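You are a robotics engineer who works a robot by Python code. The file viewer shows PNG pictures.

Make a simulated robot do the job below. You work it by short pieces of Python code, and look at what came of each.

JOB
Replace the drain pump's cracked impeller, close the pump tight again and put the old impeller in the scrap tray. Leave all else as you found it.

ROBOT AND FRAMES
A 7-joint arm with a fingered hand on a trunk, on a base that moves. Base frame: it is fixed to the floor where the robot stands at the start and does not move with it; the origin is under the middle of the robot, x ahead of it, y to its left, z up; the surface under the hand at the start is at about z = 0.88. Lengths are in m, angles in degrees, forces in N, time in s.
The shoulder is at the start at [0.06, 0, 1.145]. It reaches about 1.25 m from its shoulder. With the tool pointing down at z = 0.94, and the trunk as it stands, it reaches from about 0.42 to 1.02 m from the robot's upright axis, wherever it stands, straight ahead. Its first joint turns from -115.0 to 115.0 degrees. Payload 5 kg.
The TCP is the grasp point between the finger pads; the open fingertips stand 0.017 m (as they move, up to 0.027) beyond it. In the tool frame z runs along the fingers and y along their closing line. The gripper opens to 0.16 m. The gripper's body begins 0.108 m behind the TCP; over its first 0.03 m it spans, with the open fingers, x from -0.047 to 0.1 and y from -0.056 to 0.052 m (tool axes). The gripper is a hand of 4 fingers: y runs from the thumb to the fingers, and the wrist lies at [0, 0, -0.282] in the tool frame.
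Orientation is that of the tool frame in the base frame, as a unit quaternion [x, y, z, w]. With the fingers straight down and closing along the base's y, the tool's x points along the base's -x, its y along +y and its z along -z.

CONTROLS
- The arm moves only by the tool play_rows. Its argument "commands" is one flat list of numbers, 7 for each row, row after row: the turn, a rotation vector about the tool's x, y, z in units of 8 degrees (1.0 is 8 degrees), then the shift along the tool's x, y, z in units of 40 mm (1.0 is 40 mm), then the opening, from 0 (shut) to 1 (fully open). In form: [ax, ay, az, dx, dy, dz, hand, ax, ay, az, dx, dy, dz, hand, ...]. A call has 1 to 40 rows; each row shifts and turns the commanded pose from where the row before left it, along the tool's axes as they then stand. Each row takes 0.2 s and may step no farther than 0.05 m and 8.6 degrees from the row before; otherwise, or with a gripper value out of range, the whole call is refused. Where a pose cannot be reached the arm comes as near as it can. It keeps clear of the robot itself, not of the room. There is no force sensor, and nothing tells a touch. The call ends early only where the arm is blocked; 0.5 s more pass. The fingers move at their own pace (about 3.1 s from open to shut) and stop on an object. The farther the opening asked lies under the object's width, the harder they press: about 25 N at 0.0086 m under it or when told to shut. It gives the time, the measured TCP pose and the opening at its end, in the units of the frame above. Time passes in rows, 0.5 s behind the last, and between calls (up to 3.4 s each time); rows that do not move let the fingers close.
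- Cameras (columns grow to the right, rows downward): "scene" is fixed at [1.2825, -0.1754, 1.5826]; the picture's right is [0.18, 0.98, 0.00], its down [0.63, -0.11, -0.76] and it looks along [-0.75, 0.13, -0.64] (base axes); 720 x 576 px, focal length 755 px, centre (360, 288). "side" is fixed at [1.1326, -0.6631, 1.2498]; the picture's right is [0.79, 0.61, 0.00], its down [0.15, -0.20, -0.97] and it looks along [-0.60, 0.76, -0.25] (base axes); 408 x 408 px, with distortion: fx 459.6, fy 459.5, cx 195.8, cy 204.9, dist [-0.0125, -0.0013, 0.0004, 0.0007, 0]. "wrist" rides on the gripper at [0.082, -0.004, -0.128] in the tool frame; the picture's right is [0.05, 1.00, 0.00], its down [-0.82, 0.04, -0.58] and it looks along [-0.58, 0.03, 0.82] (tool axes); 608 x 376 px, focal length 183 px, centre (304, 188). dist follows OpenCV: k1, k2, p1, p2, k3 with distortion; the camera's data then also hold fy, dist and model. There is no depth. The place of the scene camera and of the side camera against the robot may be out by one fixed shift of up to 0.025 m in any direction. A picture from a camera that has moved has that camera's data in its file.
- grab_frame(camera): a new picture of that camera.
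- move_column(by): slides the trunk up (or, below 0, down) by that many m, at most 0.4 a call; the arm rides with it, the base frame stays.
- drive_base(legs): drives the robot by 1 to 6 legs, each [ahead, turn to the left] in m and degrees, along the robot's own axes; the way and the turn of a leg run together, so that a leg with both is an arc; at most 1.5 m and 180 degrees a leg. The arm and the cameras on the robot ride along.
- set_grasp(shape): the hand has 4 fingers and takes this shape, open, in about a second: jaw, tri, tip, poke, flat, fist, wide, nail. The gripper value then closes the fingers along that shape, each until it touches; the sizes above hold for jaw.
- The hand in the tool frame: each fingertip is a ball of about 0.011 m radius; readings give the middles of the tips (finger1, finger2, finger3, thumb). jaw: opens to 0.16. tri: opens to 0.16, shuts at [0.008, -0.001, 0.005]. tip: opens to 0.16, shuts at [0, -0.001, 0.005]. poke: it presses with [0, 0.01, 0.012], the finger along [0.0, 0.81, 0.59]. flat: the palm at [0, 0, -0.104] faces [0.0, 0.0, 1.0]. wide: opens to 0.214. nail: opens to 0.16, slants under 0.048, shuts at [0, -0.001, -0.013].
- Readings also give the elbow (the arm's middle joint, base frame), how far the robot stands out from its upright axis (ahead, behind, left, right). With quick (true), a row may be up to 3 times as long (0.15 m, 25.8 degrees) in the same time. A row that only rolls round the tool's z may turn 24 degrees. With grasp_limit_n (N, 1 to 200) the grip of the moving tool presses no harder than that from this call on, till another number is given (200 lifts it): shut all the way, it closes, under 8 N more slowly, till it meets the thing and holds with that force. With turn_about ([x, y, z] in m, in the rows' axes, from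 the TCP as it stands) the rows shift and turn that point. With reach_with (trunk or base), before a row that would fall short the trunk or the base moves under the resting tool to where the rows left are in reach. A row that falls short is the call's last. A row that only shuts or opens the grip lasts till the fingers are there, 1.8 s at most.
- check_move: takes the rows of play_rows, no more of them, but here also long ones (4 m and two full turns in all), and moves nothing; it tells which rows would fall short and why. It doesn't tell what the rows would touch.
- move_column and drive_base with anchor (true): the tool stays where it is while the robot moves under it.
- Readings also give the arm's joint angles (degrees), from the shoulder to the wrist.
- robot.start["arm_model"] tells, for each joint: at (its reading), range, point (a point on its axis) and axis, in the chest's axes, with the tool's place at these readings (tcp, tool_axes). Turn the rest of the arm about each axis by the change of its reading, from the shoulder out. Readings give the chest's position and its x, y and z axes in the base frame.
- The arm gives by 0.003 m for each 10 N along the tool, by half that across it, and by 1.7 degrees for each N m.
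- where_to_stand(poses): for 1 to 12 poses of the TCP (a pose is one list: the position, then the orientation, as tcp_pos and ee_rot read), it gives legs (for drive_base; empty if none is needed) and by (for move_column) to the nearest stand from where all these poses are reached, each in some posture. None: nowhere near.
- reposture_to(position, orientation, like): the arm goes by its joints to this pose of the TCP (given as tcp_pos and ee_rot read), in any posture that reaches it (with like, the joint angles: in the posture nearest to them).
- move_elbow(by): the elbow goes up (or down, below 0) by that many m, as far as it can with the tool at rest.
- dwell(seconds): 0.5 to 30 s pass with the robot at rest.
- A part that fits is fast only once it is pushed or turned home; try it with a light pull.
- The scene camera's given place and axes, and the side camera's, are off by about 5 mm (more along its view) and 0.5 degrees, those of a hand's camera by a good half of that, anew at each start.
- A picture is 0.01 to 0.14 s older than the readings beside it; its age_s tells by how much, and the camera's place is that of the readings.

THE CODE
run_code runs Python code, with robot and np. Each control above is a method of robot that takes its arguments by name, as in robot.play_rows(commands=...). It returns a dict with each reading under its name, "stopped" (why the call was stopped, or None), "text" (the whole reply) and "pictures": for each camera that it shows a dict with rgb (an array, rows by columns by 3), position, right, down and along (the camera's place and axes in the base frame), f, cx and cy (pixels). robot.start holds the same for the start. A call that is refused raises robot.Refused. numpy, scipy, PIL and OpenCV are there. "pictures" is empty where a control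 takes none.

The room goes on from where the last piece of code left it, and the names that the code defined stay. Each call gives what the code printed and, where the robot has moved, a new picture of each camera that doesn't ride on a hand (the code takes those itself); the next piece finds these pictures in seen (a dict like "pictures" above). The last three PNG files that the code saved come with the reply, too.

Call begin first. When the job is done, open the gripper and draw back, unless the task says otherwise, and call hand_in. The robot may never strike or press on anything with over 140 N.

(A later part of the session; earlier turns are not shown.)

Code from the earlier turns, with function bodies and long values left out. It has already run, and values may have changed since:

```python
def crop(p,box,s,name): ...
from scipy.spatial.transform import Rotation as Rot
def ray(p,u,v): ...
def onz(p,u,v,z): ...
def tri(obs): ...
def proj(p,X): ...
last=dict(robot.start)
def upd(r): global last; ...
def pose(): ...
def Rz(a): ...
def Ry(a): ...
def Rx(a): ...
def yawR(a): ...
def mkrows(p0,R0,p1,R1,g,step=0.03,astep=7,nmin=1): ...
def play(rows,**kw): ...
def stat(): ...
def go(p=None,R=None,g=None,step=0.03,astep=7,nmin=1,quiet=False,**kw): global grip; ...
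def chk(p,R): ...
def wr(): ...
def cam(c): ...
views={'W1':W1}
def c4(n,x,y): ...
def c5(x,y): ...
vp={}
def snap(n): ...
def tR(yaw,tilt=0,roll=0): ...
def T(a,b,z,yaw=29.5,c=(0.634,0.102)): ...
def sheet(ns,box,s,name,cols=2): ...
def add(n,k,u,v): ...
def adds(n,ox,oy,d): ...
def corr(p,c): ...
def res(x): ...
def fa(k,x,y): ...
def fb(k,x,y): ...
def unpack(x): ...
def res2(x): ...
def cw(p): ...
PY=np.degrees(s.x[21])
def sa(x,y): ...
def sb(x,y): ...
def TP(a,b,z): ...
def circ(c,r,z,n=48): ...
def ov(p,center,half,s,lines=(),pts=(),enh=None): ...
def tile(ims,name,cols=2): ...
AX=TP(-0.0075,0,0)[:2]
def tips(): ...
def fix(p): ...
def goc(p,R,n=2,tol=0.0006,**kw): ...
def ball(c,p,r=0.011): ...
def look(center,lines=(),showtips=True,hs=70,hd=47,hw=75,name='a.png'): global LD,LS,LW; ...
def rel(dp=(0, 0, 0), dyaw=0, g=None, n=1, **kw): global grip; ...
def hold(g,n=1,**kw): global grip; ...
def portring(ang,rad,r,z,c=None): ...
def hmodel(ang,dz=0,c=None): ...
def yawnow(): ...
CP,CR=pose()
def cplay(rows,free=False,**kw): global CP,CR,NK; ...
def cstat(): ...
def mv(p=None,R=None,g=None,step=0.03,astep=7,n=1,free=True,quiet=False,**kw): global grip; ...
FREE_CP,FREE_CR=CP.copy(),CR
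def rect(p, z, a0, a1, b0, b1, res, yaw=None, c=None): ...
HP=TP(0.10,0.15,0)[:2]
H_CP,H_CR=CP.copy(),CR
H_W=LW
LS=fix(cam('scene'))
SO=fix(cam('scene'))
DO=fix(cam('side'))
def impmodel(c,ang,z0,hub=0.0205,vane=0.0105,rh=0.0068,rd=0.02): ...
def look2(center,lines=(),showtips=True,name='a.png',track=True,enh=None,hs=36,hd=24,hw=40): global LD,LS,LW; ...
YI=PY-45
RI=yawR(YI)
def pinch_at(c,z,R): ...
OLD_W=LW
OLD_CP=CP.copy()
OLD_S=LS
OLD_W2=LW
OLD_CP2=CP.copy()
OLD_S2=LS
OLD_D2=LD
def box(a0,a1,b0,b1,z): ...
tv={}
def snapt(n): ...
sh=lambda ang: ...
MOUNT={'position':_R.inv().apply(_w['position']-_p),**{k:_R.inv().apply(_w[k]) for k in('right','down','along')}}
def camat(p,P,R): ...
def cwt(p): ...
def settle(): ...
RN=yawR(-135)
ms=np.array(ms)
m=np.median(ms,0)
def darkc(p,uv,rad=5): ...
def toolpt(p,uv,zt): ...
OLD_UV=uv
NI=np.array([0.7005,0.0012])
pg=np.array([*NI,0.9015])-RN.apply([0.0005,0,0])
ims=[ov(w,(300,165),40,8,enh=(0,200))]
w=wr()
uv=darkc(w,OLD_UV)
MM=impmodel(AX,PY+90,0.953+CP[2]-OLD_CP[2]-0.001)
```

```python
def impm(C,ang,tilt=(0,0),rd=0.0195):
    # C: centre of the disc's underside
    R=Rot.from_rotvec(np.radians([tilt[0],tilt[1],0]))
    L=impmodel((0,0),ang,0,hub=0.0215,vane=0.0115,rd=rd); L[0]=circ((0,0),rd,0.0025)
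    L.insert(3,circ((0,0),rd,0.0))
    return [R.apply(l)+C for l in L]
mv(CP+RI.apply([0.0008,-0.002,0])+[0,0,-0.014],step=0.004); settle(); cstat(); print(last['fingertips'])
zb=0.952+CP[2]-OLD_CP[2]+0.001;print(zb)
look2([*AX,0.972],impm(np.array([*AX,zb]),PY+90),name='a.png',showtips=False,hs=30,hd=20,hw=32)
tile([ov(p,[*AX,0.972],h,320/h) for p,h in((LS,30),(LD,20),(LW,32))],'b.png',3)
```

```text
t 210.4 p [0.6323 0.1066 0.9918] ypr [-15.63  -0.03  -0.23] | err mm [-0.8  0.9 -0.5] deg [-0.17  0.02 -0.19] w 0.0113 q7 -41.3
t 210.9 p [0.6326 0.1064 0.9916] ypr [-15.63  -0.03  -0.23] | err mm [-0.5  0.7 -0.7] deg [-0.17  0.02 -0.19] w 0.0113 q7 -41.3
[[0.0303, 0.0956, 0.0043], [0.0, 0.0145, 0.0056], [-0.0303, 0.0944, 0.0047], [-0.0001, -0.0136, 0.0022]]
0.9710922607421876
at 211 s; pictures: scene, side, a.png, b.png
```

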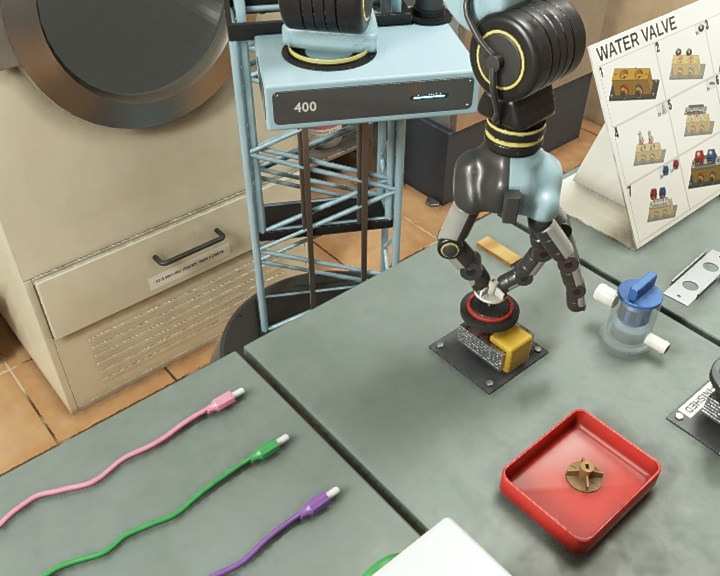

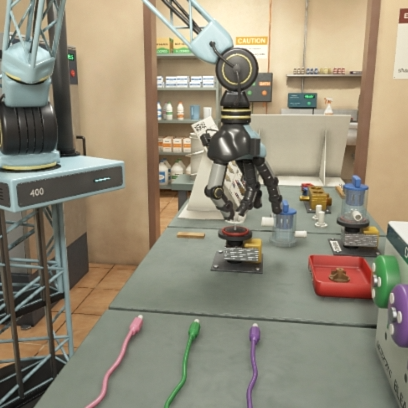

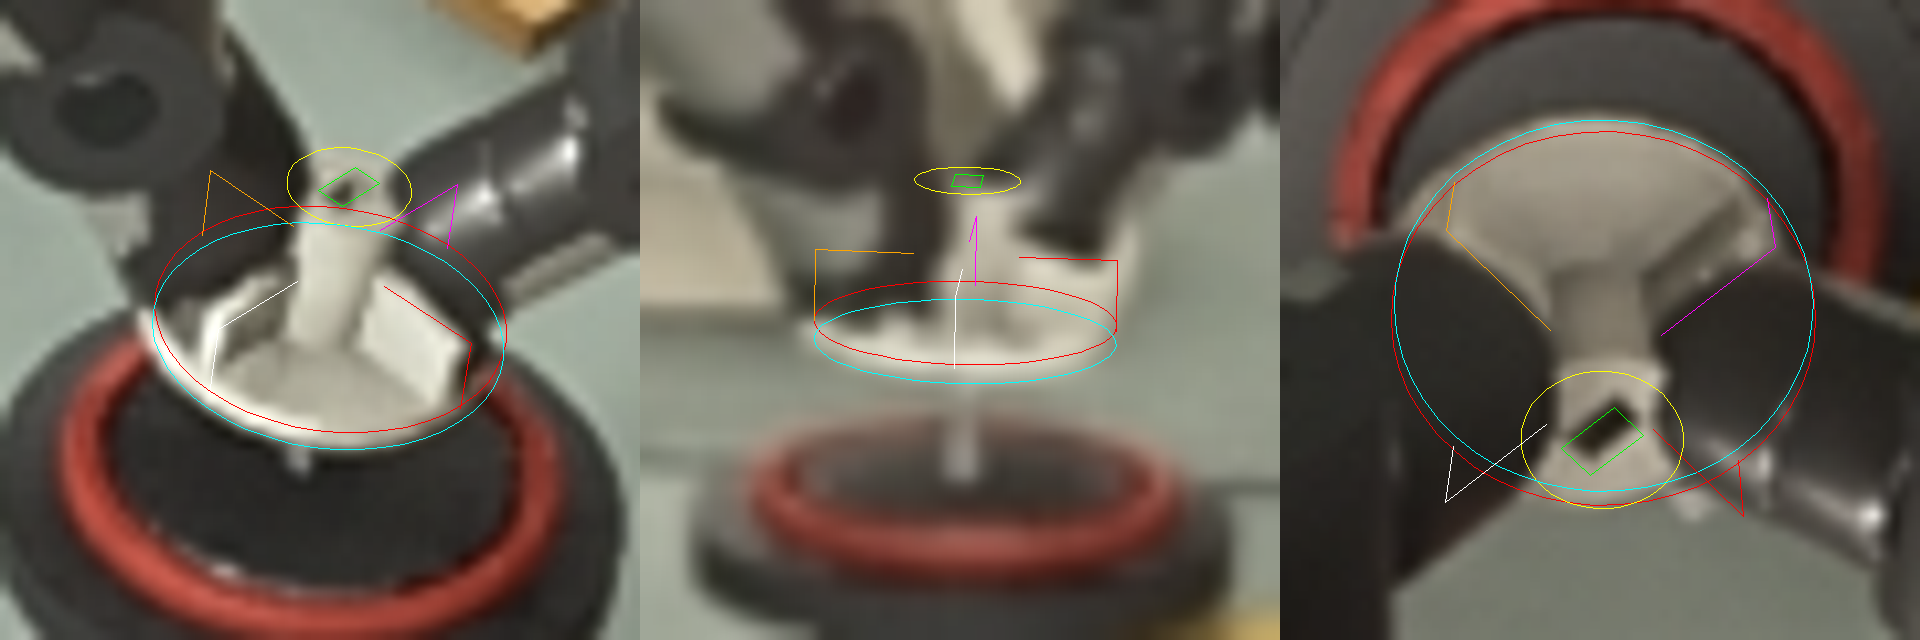

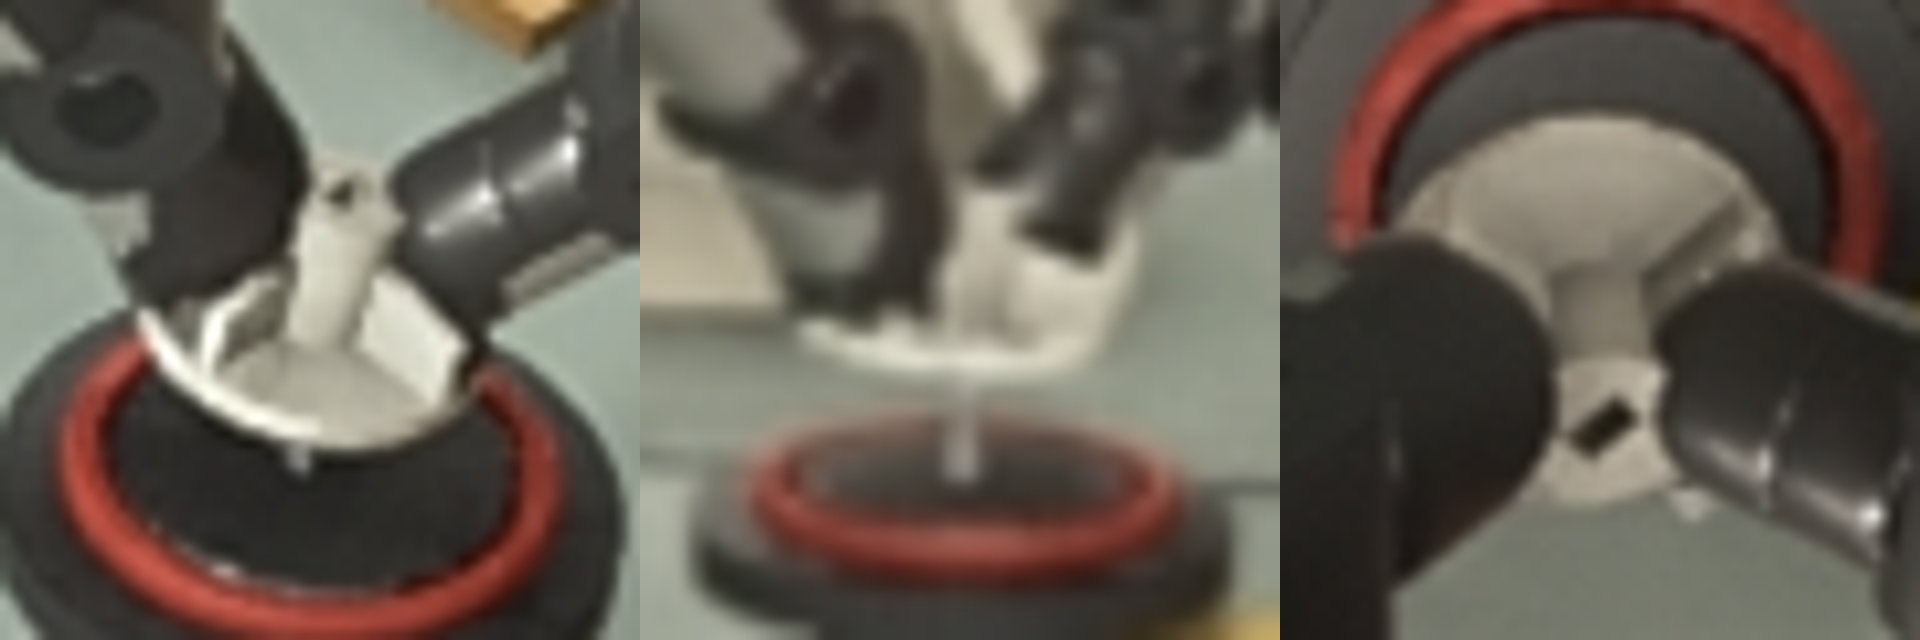

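```python
fv=Rz(YI).apply([1,0,0]);lv=Rz(YI).apply([0,1,0])
piv=np.array([*AX,zb-0.0008]);dR=Rot.from_rotvec(np.radians(2.0)*fv)
mv(piv+dR.apply(CP-piv)+0.0005*fv+0.0008*lv+[0,0,-0.003],dR*CR,n=2); settle(); cstat()
ZOFF=CP[2]-(zb-0.0038);print(ZOFF)
look2([*AX,0.968],impm(np.array([*AX,CP[2]-ZOFF]),PY+90),name='a.png',showtips=False,hs=30,hd=20,hw=32)
for i in range(5):
    mv(CP-[0,0,0.0015],n=2,free=False)
    if pose()[0][2]-CP[2]>0.0025: break
print(last['fingertips'])
look2([*AX,0.968],impm(np.array([*AX,CP[2]-ZOFF]),PY+90),name='b.png',showtips=False,hs=30,hd=20,hw=32)
```

```text
t 211.7 p [0.6324 0.1055 0.99  ] ypr [-15.51   0.16   2.06] | err mm [-1.1 -0.1  0.7] deg [ 0.13  0.12 -0.07] w 0.0113 q7 -43.0
t 212.2 p [0.6325 0.1056 0.99  ] ypr [-15.51   0.16   2.06] | err mm [-1.   0.   0.7] deg [ 0.13  0.12 -0.07] w 0.0113 q7 -43.0
0.021969839464488383
t 212.9 p [0.6328 0.1063 0.9883] ypr [-15.51   0.16   2.06] | err mm [-0.7  0.7  0.5] deg [ 0.13  0.12 -0.07] w 0.0113 q7 -43.0
t 213.6 p [0.6333 0.106  0.9863] ypr [-15.51   0.16   2.06] | err mm [-0.2  0.4  0. ] deg [ 0.13  0.12 -0.07] w 0.0111 q7 -42.9
t 214.3 p [0.6337 0.1064 0.986 ] ypr [-15.51   0.16   2.06] | err mm [0.2 0.8 1.2] deg [ 0.13  0.12 -0.07] w 0.0105 q7 -42.8
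t 214.9 p [0.6337 0.1061 0.9858] ypr [-15.51   0.16   2.06] | err mm [0.2 0.5 2.5] deg [ 0.13  0.12 -0.07] w 0.0106 q7 -42.8
[[0.0303, 0.0956, 0.0043], [0.0, 0.0145, 0.0056], [-0.0303, 0.0944, 0.0047], [-0.0003, -0.0137, 0.0027]]
at 215 s; pictures: scene, side, a.png, b.png
```

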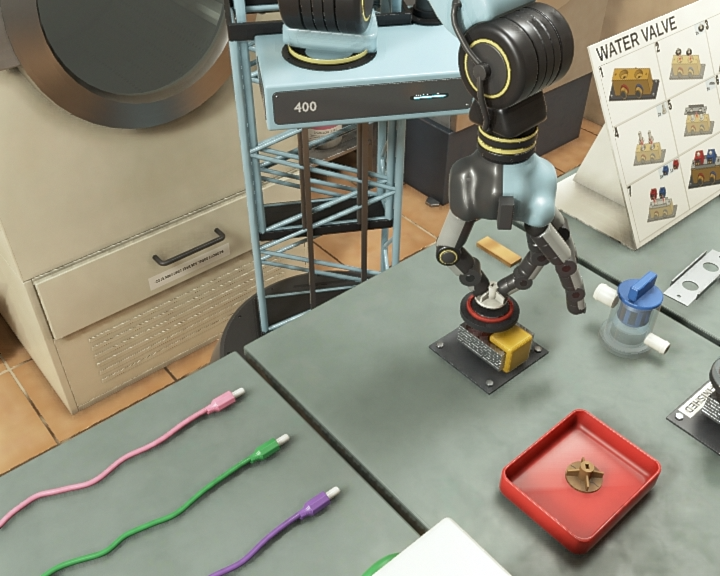

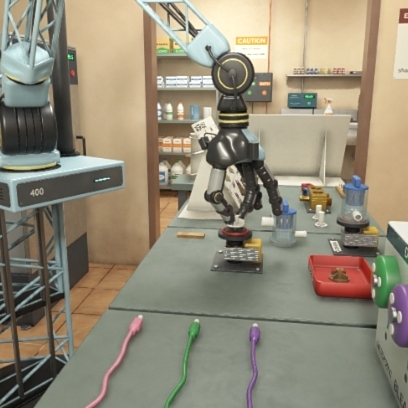

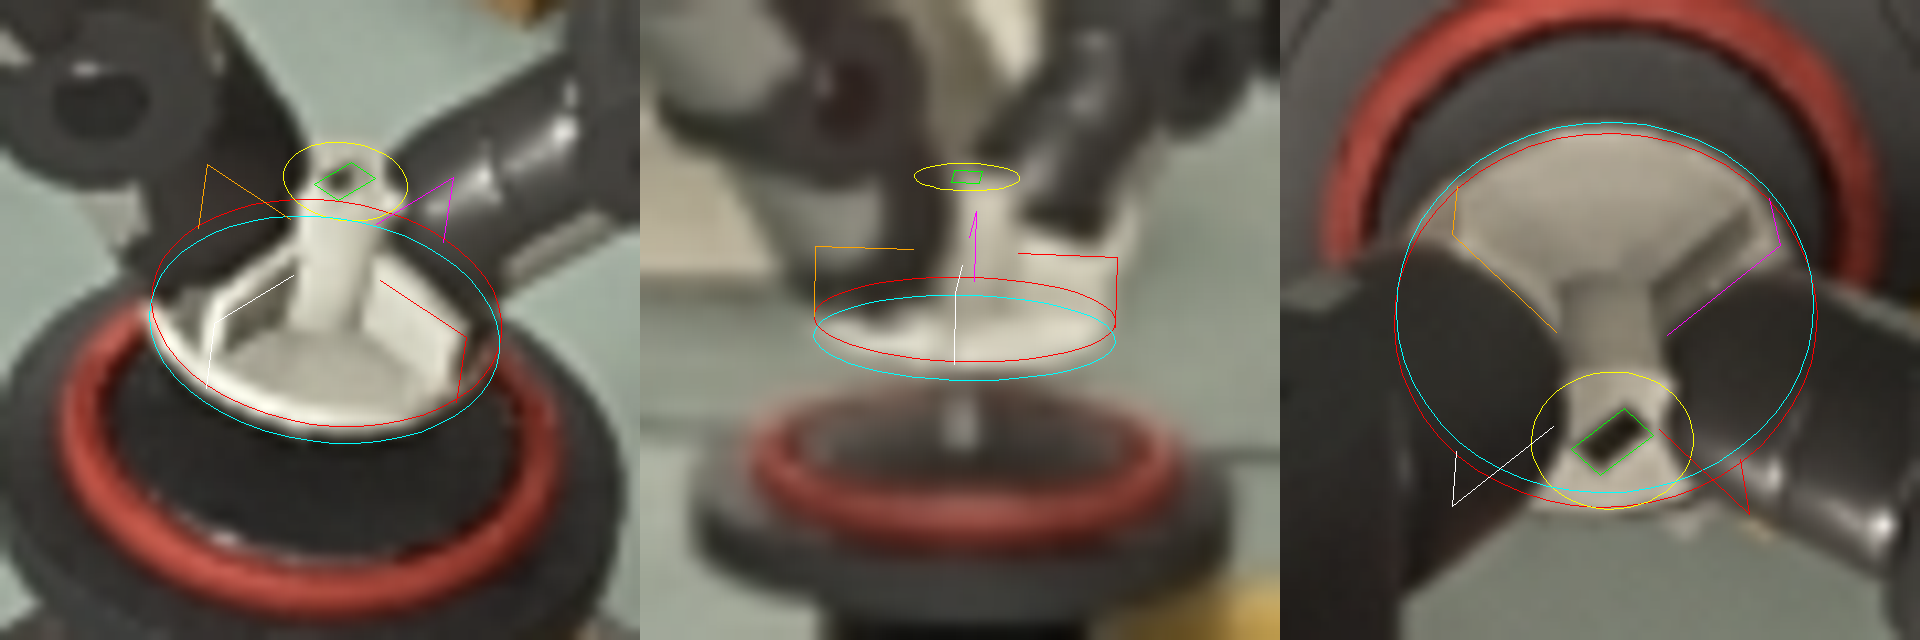

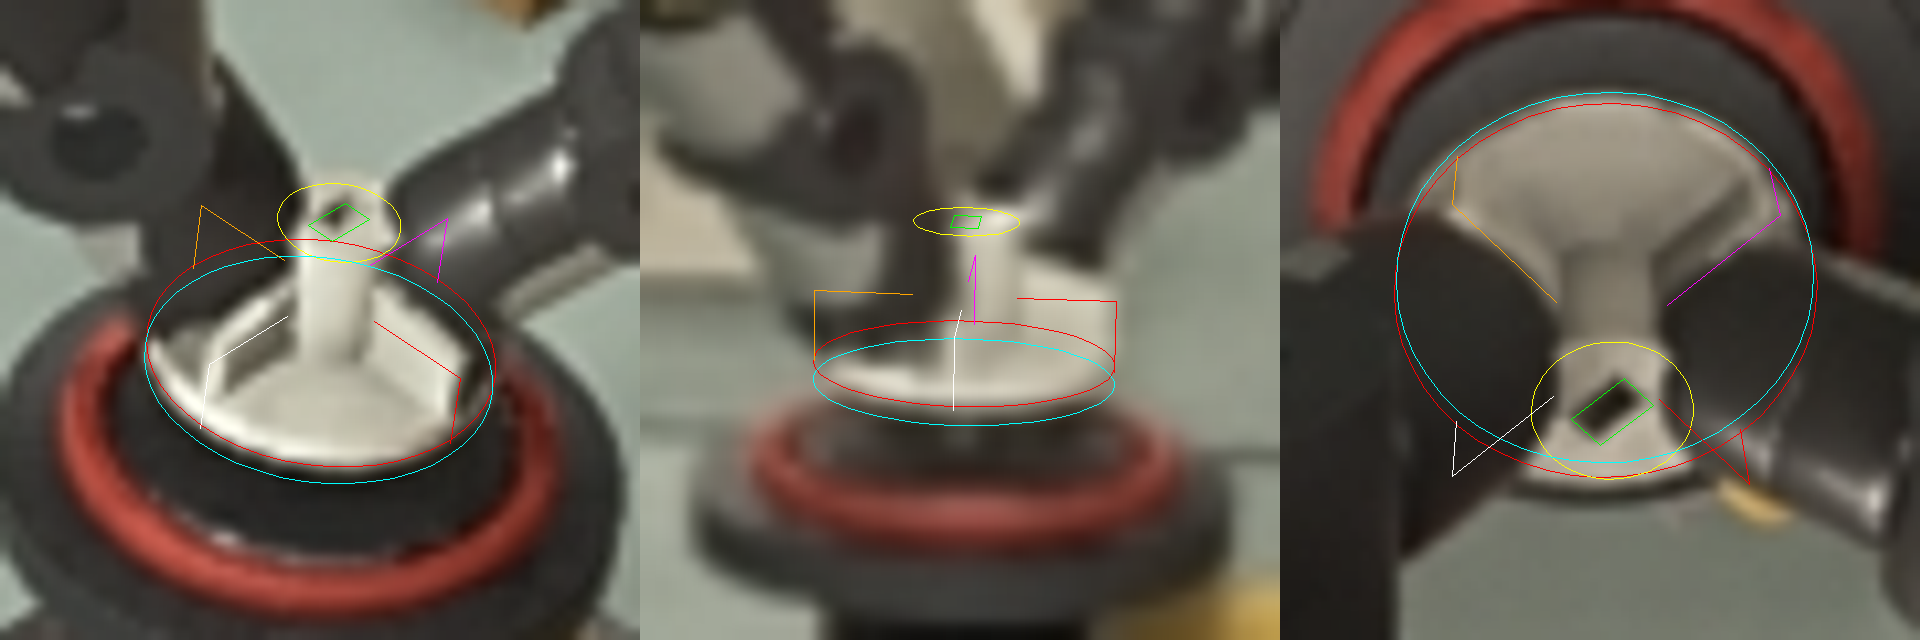

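```python
print('shaft top',tri([(OLD_S2,*(proj(OLD_S2,[*AX,0.985]).astype(int)-36+np.array([294,441])/8.889)),(OLD_D2,*(proj(OLD_D2,[*AX,0.985]).astype(int)-24+np.array([963-640,455])/13.333))]))
def hubz(p,zg):
    uv=darkc(p,proj(p,[*AX,zg])+[-0.5,0],rad=3)
    zs=np.arange(0.96,1.0,0.0001);e=[abs(proj(p,[*AX,z])[1]-uv[1]) for z in zs];z=zs[int(np.argmin(e))]
    return round(z,4),(uv-proj(p,[*AX,z])).round(2)
print('old seated',hubz(OLD_S,0.9735),hubz(SO,0.9735))
hz=hubz(LS,0.984);print(hz)
for i in range(3):
    mv(CP-[0,0,0.0015],n=2,free=False)
    hz=hubz(fix(cam('scene')),hz[0]-0.001);print(hz, CP[2])
    if pose()[0][2]-CP[2]>0.004: break
print(last['fingertips'])
look2([*AX,0.968],impm(np.array([*AX,CP[2]-ZOFF]),PY+90),name='b.png',showtips=False,hs=30,hd=20,hw=32)
```

```text
shaft top (array([0.6362, 0.1059, 0.9656]), [2.14457079321995e-05, 2.144570793215702e-05])
old seated (np.float64(0.9728), array([-0.19, -0.02])) (np.float64(0.9727), array([ 0.28, -0.02]))
(np.float64(0.9844), array([-1.28, -0.03]))
t 215.4 p [0.6342 0.1076 0.9832] ypr [-15.51   0.16   2.06] | err mm [0.7 2.  1.4] deg [ 0.13  0.12 -0.07] w 0.0106 q7 -42.8
(np.float64(0.9822), array([-1.22,  0.02])) 0.9817621002066756
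t 216.0 p [0.6335 0.1066 0.9821] ypr [-15.51   0.16   2.06] | err mm [0.  1.  1.8] deg [ 0.13  0.12 -0.07] w 0.0106 q7 -42.7
(np.float64(0.9806), array([-0.88, -0.  ])) 0.9802621002066756
t 216.9 p [0.6344 0.1061 0.9786] ypr [-15.51   0.28   2.04] | err mm [ 0.9  0.5 -0.2] deg [ 0.15  0.23 -0.06] w 0.0106 q7 -42.5
(np.float64(0.9785), array([-0.27,  0.01])) 0.9787621002066755
[[0.0303, 0.0956, 0.0043], [0.0, 0.0145, 0.0056], [-0.0303, 0.0944, 0.0047], [-0.0005, -0.0145, 0.0032]]
at 217 s; pictures: scene, side, b.png
```

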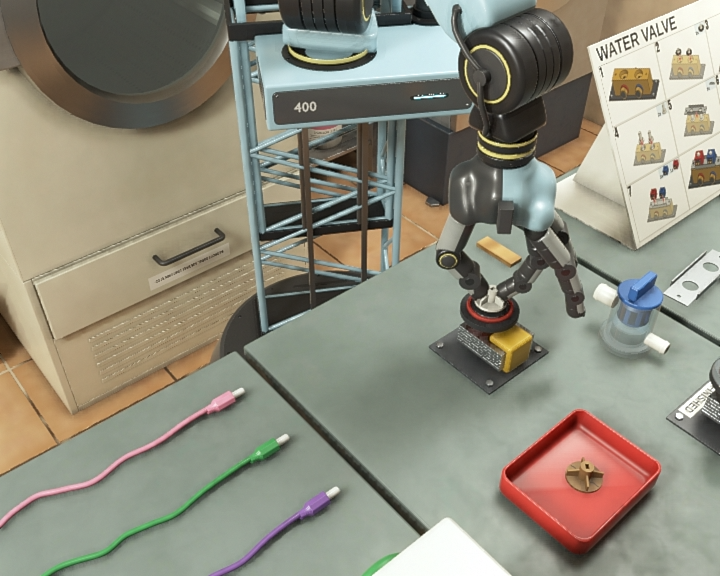

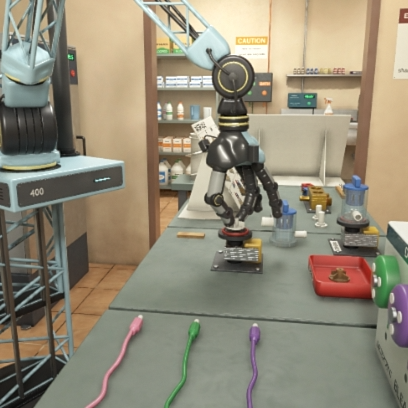

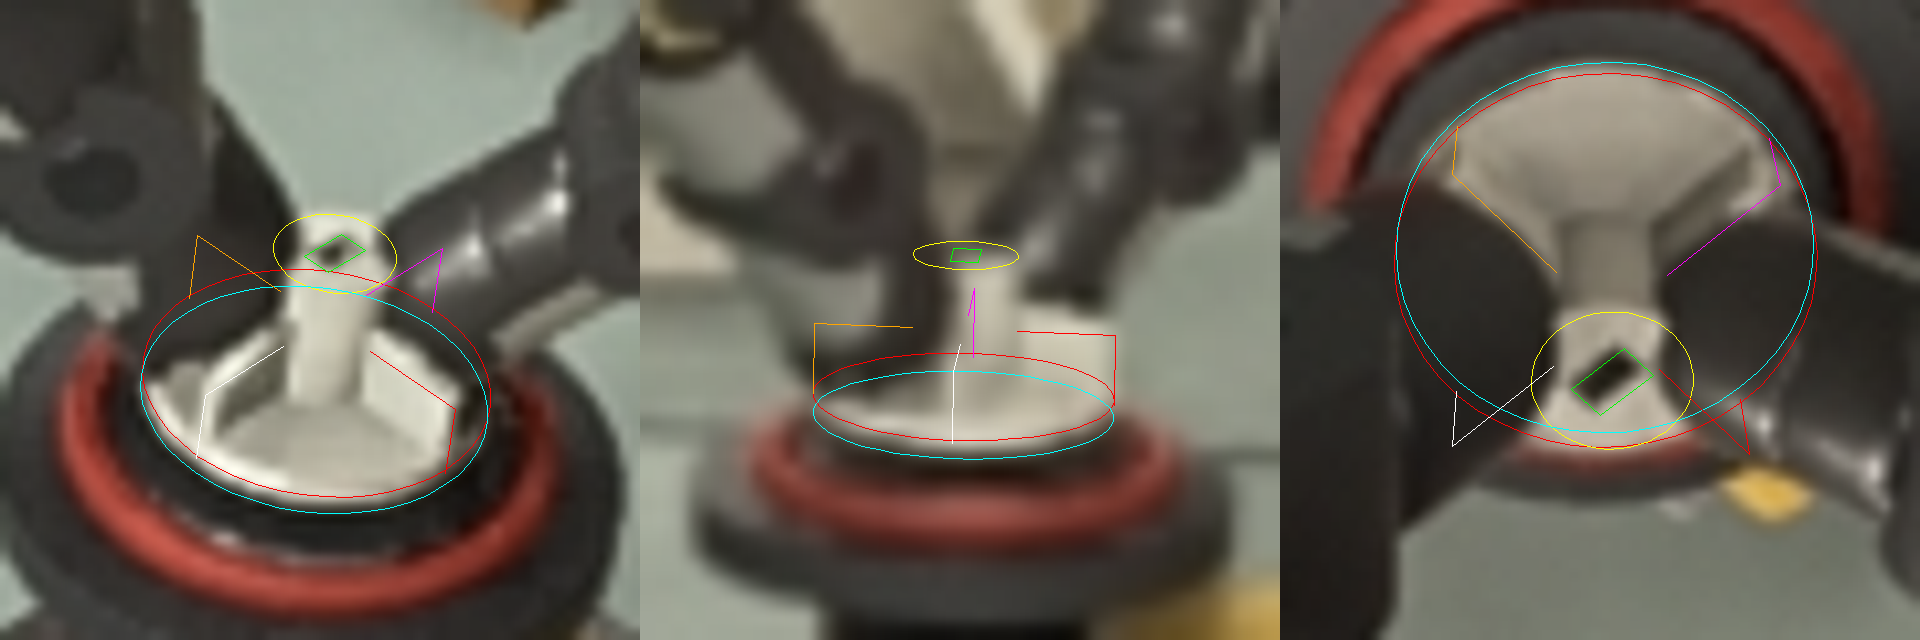

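```python
for i in range(8):
    mv(CP-[0,0,0.0015],n=2,free=False)
    hz=hubz(fix(cam('scene')),hz[0]-0.0007);print(hz, round(CP[2],4),last['fingertips'][1],last['fingertips'][3])
    if pose()[0][2]-CP[2]>0.0045: break
look2([*AX,0.968],impm(np.array([*AX,0.9515]),PY+90),name='b.png',showtips=False,hs=30,hd=20,hw=32,track=False)
```

```text
t 217.5 p [0.634  0.1067 0.978 ] ypr [-15.51   0.28   2.04] | err mm [0.5 1.1 0.7] deg [ 0.15  0.23 -0.06] w 0.0105 q7 -42.4
(np.float64(0.9769), array([-0.07,  0.  ])) 0.9773 [0.0, 0.0145, 0.0056] [-0.0005, -0.0145, 0.0032]
t 218.0 p [0.6349 0.1062 0.9769] ypr [-15.51   0.28   2.04] | err mm [1.4 0.6 1.1] deg [ 0.15  0.23 -0.06] w 0.0105 q7 -42.3
(np.float64(0.9756), array([-0.09, -0.03])) 0.9758 [0.0, 0.0145, 0.0056] [-0.0005, -0.0145, 0.0032]
t 218.7 p [0.6339 0.1059 0.9745] ypr [-15.51   0.28   2.04] | err mm [0.4 0.3 0.2] deg [ 0.15  0.23 -0.06] w 0.0105 q7 -42.2
(np.float64(0.9741), array([-0.17,  0.01])) 0.9743 [0.0, 0.0145, 0.0056] [-0.0005, -0.0145, 0.0032]
t 219.1 p [0.6338 0.1067 0.9737] ypr [-15.51   0.28   2.04] | err mm [0.3 1.1 0.9] deg [ 0.15  0.23 -0.06] w 0.0105 q7 -42.1
(np.float64(0.9731), array([-0.83, -0.  ])) 0.9728 [0.0, 0.0145, 0.0056] [-0.0005, -0.0145, 0.0032]
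t 219.7 p [0.6339 0.1066 0.9734] ypr [-15.51   0.16   2.06] | err mm [0.4 1.  2.1] deg [ 0.13  0.12 -0.07] w 0.0105 q7 -42.0
(np.float64(0.9728), array([-0.9 ,  0.01])) 0.9713 [-0.0003, 0.0149, 0.0051] [-0.0005, -0.0145, 0.0032]
t 220.3 p [0.6339 0.1066 0.9732] ypr [-15.51   0.13   1.83] | err mm [0.4 1.  3.4] deg [-0.09  0.15 -0.07] w 0.0106 q7 -42.0
(np.float64(0.9728), array([-0.14,  0.02])) 0.9698 [-0.0003, 0.0149, 0.0051] [-0.0005, -0.0145, 0.0032]
t 220.9 p [0.6339 0.1064 0.9731] ypr [-15.51   0.13   1.83] | err mm [0.4 0.8 4.8] deg [-0.09  0.15 -0.07] w 0.0109 q7 -41.9
(np.float64(0.9727), array([-0.42, -0.01])) 0.9683 [-0.0003, 0.0149, 0.0051] [-0.0005, -0.0145, 0.0032]
at 221 s; pictures: scene, side, b.png
```

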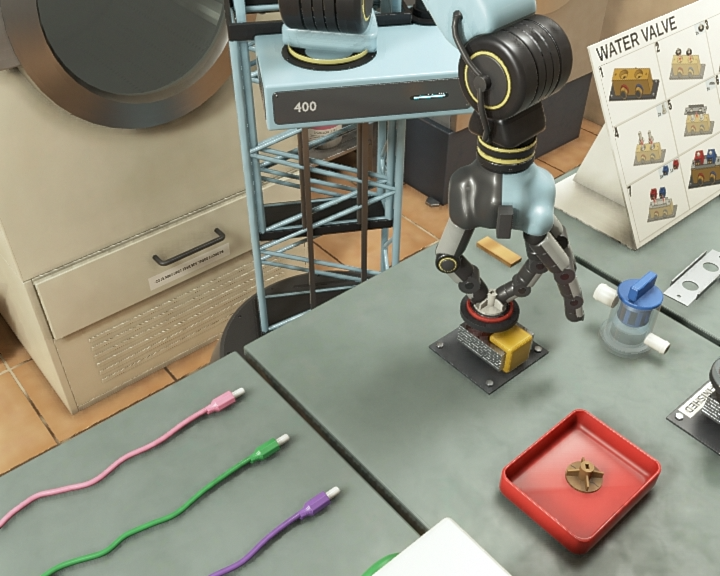

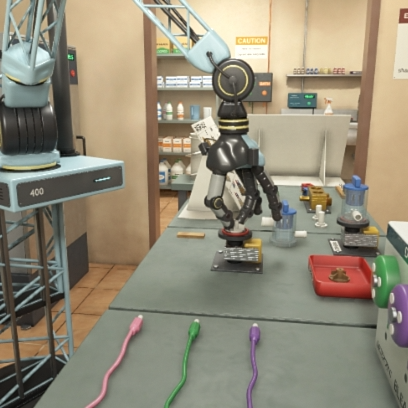

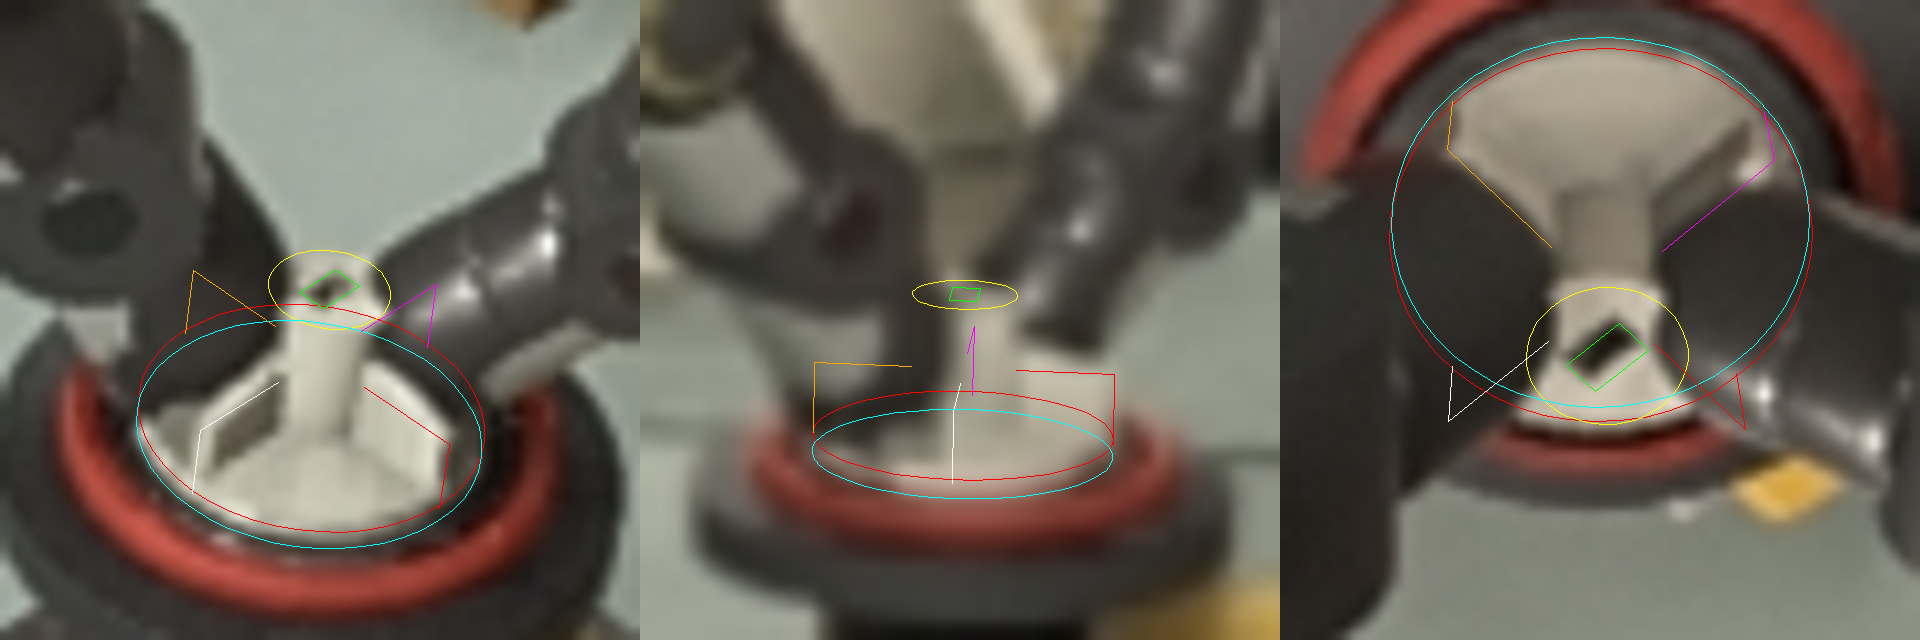

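```python
mv(CP-[0,0,0.0025],n=2,free=False); settle(); print(hubz(fix(cam('scene')),0.9728)); cstat()
mv([CP[0],CP[1],0.9722],n=3,free=False); print(hubz(fix(cam('scene')),0.9728))
hold(0.17,3)
mv(CP+[0,0,0.02],step=0.005)
mv(T(0.0,0,0.995,YI,AX),RI); settle(); snapt('I1')
mv(T(0.05,0,0.995,YI,AX),RI); settle(); snapt('I2')
mv(T(0.0,0,1.09,YI,AX),RI); settle()
SN=fix(cam('scene'));DN=fix(cam('side'));print(hubz(SN,0.9728),hubz(SO,0.9728))
MS=impm(np.array([*AX,0.9515]),PY+90)[:3]
tile([ov(SN,[*AX,0.962],30,9,MS),ov(DN,[*AX,0.962],20,13.5,MS),ov(tv['I2'],[*AX,0.962],45,6,MS),ov(SO,[*AX,0.962],30,9,MS),ov(DO,[*AX,0.962],20,13.5,MS),ov(cw(views['O5']),[*AX,0.962],45,6,MS)],'a.png',3)
```

```text
t 221.5 p [0.6339 0.1064 0.973 ] ypr [-15.51   0.     1.73] | err mm [0.4 0.8 7.2] deg [-0.22  0.05 -0.07] w 0.0109 q7 -41.8
(np.float64(0.9728), array([-0.63, -0.  ]))
t 222.0 p [0.6339 0.1065 0.973 ] ypr [-15.63   0.01   1.73] | err mm [0.4 0.9 7.2] deg [-0.22  0.05 -0.18] w 0.0109 q7 -41.8
t 222.8 p [0.6339 0.1065 0.9734] ypr [-15.51   0.13   1.83] | err mm [0.4 0.9 1.2] deg [-0.09  0.15 -0.07] w 0.0108 q7 -42.1
(np.float64(0.9728), array([-0.9 ,  0.01]))
t 224.9 p [0.6344 0.1059 0.973 ] ypr [-15.51   0.15   1.95] w 0.0267 q [22.3, 30.4, 39.7, 114.9, -25.5, 42.9, -42.2]
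[[0.0295, 0.1221, -0.012], [-0.0001, 0.0233, 0.0073], [-0.0299, 0.1254, -0.0145], [0.0, -0.0265, 0.0042]]
t 226.2 p [0.6337 0.1069 0.9938] ypr [-15.51   0.15   1.95] | err mm [0.2 1.1 1.4] deg [ 0.02  0.12 -0.06] w 0.0267 q7 -43.4
t 226.9 p [0.635  0.1073 0.9957] ypr [-15.51   0.03   0.23] | err mm [-0.  -0.3  0.6] deg [ 0.2  -0.03 -0.12] w 0.0265 q7 -41.9
t 228.2 p [0.6837 0.0962 0.9951] ypr [-15.4    0.26   0.2 ] | err mm [0.4 1.5 0.1] deg [ 0.23  0.17 -0.02] w 0.0265 q7 -44.1
t 229.9 p [0.6353 0.109  1.0908] ypr [-15.52  -0.08   0.24] | err mm [0.2 1.1 0.7] deg [ 0.19 -0.13 -0.12] w 0.0265 q7 -47.2
(np.float64(0.9728), array([ 0.04, -0.02])) (np.float64(0.9727), array([ 0.28, -0.02]))
at 230 s; pictures: scene, side, a.png
```

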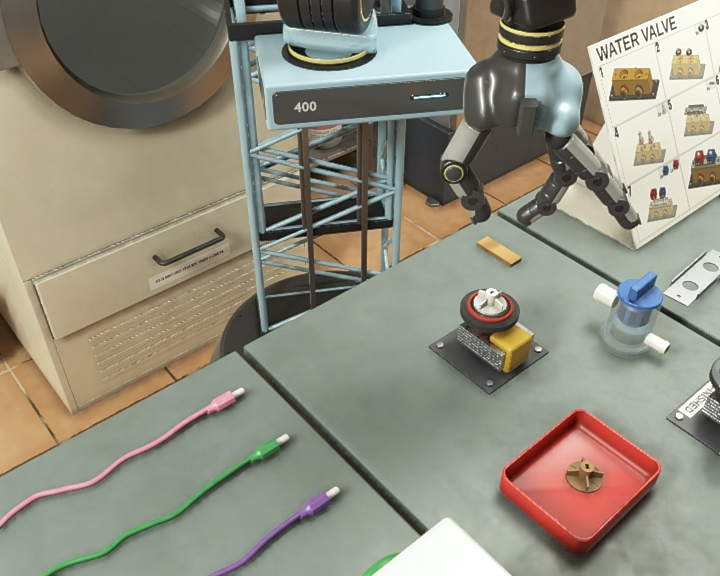

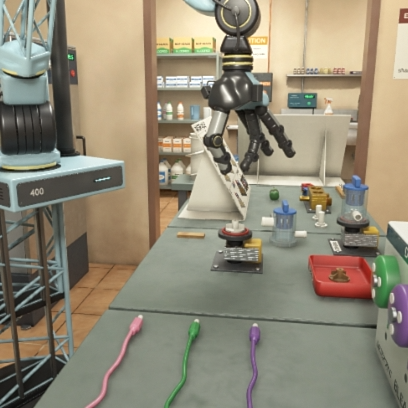

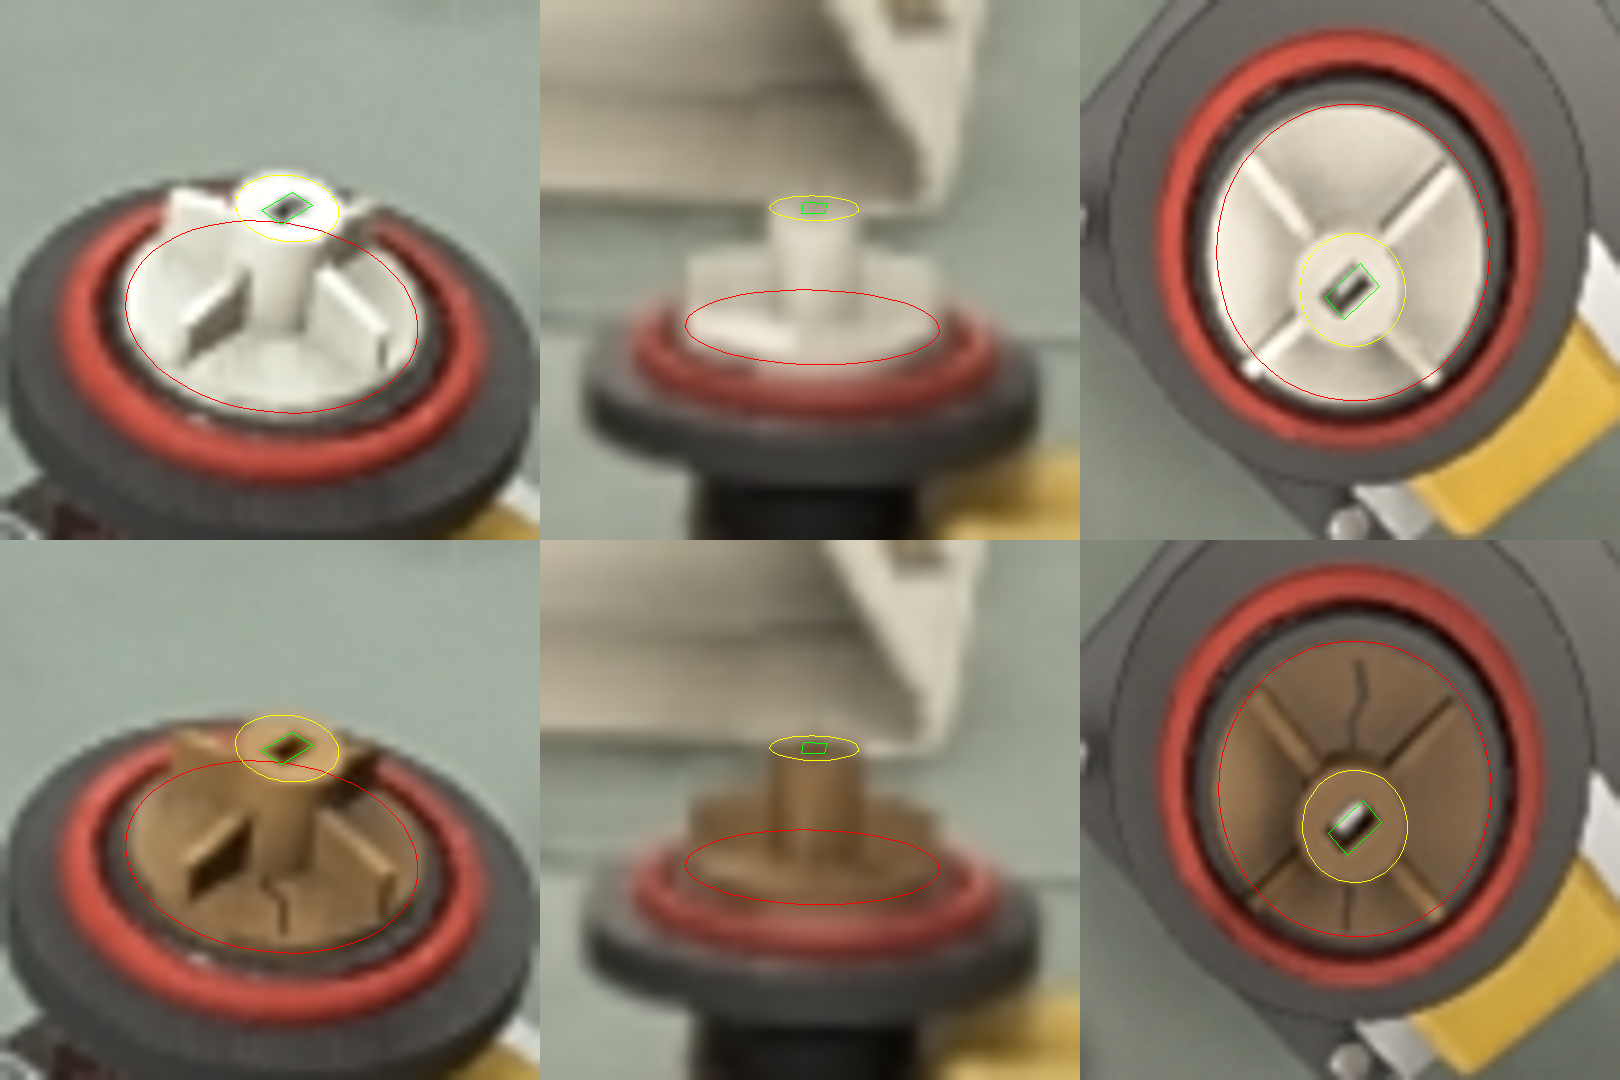

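```python
upd(robot.set_grasp(shape='jaw')); hold(0.65,2)
mv([H_CP[0],H_CP[1],1.06],H_CR,step=0.025)
mv([H_CP[0],H_CP[1],0.99],H_CR,step=0.015)
mv(H_CP+[0,0,0.0005],H_CR,step=0.01); settle(); cstat(); print(last['fingertips'])
w=cwt(wr())
Hm=hmodel(210,0.8797-0.95,HP)
tile([ov(w,(300,150),70,5,Hm),ov(camat(H_W,H_CP,H_CR),(300,150),70,5,Hm)],'a.png')
```

```text
t 233.5 p [0.6351 0.108  1.0904] ypr [-15.51   0.03   0.23] w 0.1028 q [25.7, 22.0, 44.5, 109.3, -18.3, 55.9, -47.3]
[[0.0299, 0.0615, 0.0063], [-0.0001, 0.0618, 0.0059], [-0.0298, 0.0616, 0.0051], [-0.0006, -0.0646, 0.0044]]
t 235.7 p [0.6551 0.2921 1.0602] ypr [26.82 -0.11 -0.03] | err mm [0.7 0.7 0.2] deg [-0.05 -0.13  0.3 ] w 0.1031 q7 -65.2
t 237.3 p [0.6544 0.2919 0.9913] ypr [26.82 -0.11 -0.03] | err mm [0.  0.5 1.1] deg [-0.05 -0.13  0.3 ] w 0.1031 q7 -62.4
t 239.2 p [0.6541 0.2911 0.9289] ypr [26.82 -0.11 -0.03] | err mm [-0.2 -0.2  1.7] deg [-0.05 -0.13  0.3 ] w 0.1031 q7 -58.9
t 239.7 p [0.654  0.2909 0.9286] ypr [26.82 -0.22 -0.05] | err mm [-0.3 -0.4  1.4] deg [-0.03 -0.24  0.3 ] w 0.1031 q7 -58.9
[[0.0299, 0.0615, 0.0063], [-0.0001, 0.0618, 0.0059], [-0.0298, 0.0616, 0.0051], [-0.0006, -0.0646, 0.0044]]
at 240 s; pictures: scene, side, a.png
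```

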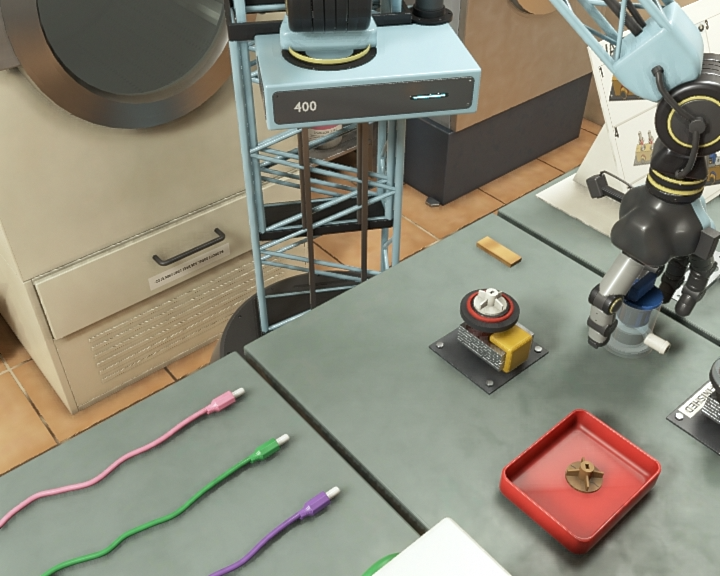

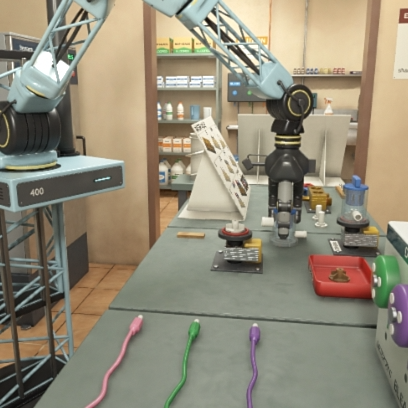

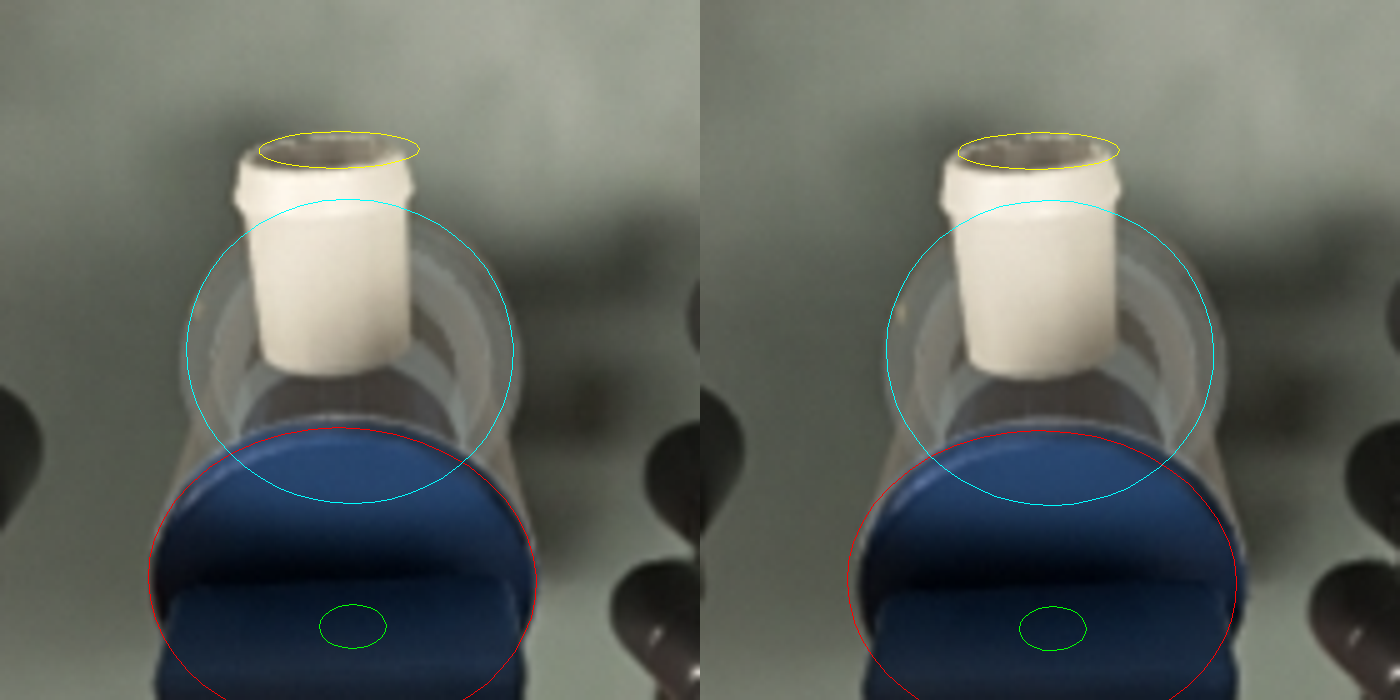

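```python
hold(0.40,2); hold(0.0,4,grasp_limit_n=8); hold(0.0,6,grasp_limit_n=200); settle(); hold(0.0,2); cstat()
HG_CP=CP.copy()
mv(CP+[0,0,0.012],step=0.004)
mv([CP[0],CP[1],1.06],step=0.015)
mv([FREE_CP[0],FREE_CP[1],1.06],step=0.015)
mv([FREE_CP[0],FREE_CP[1],1.035],step=0.008); settle(); cstat(); print(last['fingertips'])
dz=CP[2]-HG_CP[2]+0.8797-0.95;print(dz)
look2([*AX,0.995],hmodel(210.5,dz)+[circ(AX,0.027,0.958+dz)],showtips=False,hs=70,hd=47,hw=75)
```

```text
t 241.3 p [0.654  0.2909 0.9286] ypr [26.82 -0.22 -0.05] w 0.063 q [5.8, 44.0, 44.4, 103.3, -39.9, 49.5, -58.9]
[[0.0297, 0.0418, 0.0062], [-0.0008, 0.0428, 0.0073], [-0.0298, 0.0413, 0.0056], [0.0001, -0.0458, 0.004]]
t 243.2 p [0.6539 0.2912 0.9288] ypr [26.82 -0.22 -0.05] w 0.0393 q [5.8, 44.0, 44.4, 103.3, -39.9, 49.5, -59.0]
[[0.0305, 0.0188, 0.0067], [-0.0003, 0.0369, 0.0069], [-0.0297, 0.0217, 0.0072], [0.0008, -0.0388, 0.0048]]
t 244.9 p [0.6543 0.2919 0.9285] ypr [26.82 -0.11 -0.03] w 0.0373 q [5.8, 44.0, 44.4, 103.3, -39.9, 49.5, -58.9]
[[0.0302, 0.0172, 0.0067], [0.0002, 0.0354, 0.0061], [-0.0304, 0.0198, 0.0058], [0.0001, -0.0359, 0.0043]]
t 245.9 p [0.6543 0.2919 0.9286] ypr [26.82 -0.22 -0.05] w 0.0373 q [5.8, 44.0, 44.4, 103.3, -39.9, 49.4, -59.0]
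[[0.0302, 0.0172, 0.0067], [0.0002, 0.0354, 0.0061], [-0.0304, 0.0198, 0.0058], [0.0001, -0.0359, 0.0043]]
t 245.9 p [0.6543 0.2919 0.9286] ypr [26.82 -0.22 -0.05] | err mm [-0.   0.6  1.4] deg [-0.03 -0.24  0.3 ] w 0.0373 q7 -59.0
t 246.8 p [0.6551 0.2929 0.9383] ypr [26.82 -0.22 -0.05] | err mm [ 0.7  1.4 -0.8] deg [-0.02 -0.21  0.26] w 0.0373 q7 -59.6
t 249.1 p [0.654  0.2917 1.0599] ypr [26.82 -0.22 -0.05] | err mm [-0.4  0.2 -0.1] deg [-0.02 -0.18  0.23] w 0.0373 q7 -65.4
t 252.2 p [0.6339 0.1077 1.0609] ypr [26.82 -0.22 -0.05] | err mm [-1.1  0.1  0.8] deg [-0.02 -0.16  0.2 ] w 0.0372 q7 -81.5
t 253.5 p [0.635  0.1077 1.0342] ypr [26.82 -0.11 -0.03] | err mm [-0.1  0.1 -0.7] deg [-0.04 -0.04  0.18] w 0.0372 q7 -79.9
t 254.0 p [0.6351 0.1077 1.0342] ypr [26.82 -0.22 -0.05] | err mm [-0.   0.1 -0.7] deg [-0.01 -0.15  0.18] w 0.0372 q7 -79.9
[[0.0302, 0.0172, 0.0067], [0.0002, 0.0354, 0.0061], [-0.0304, 0.0198, 0.0058], [0.0001, -0.0359, 0.0043]]
0.0374281249999997
at 254 s; pictures: scene, side, a.png
```

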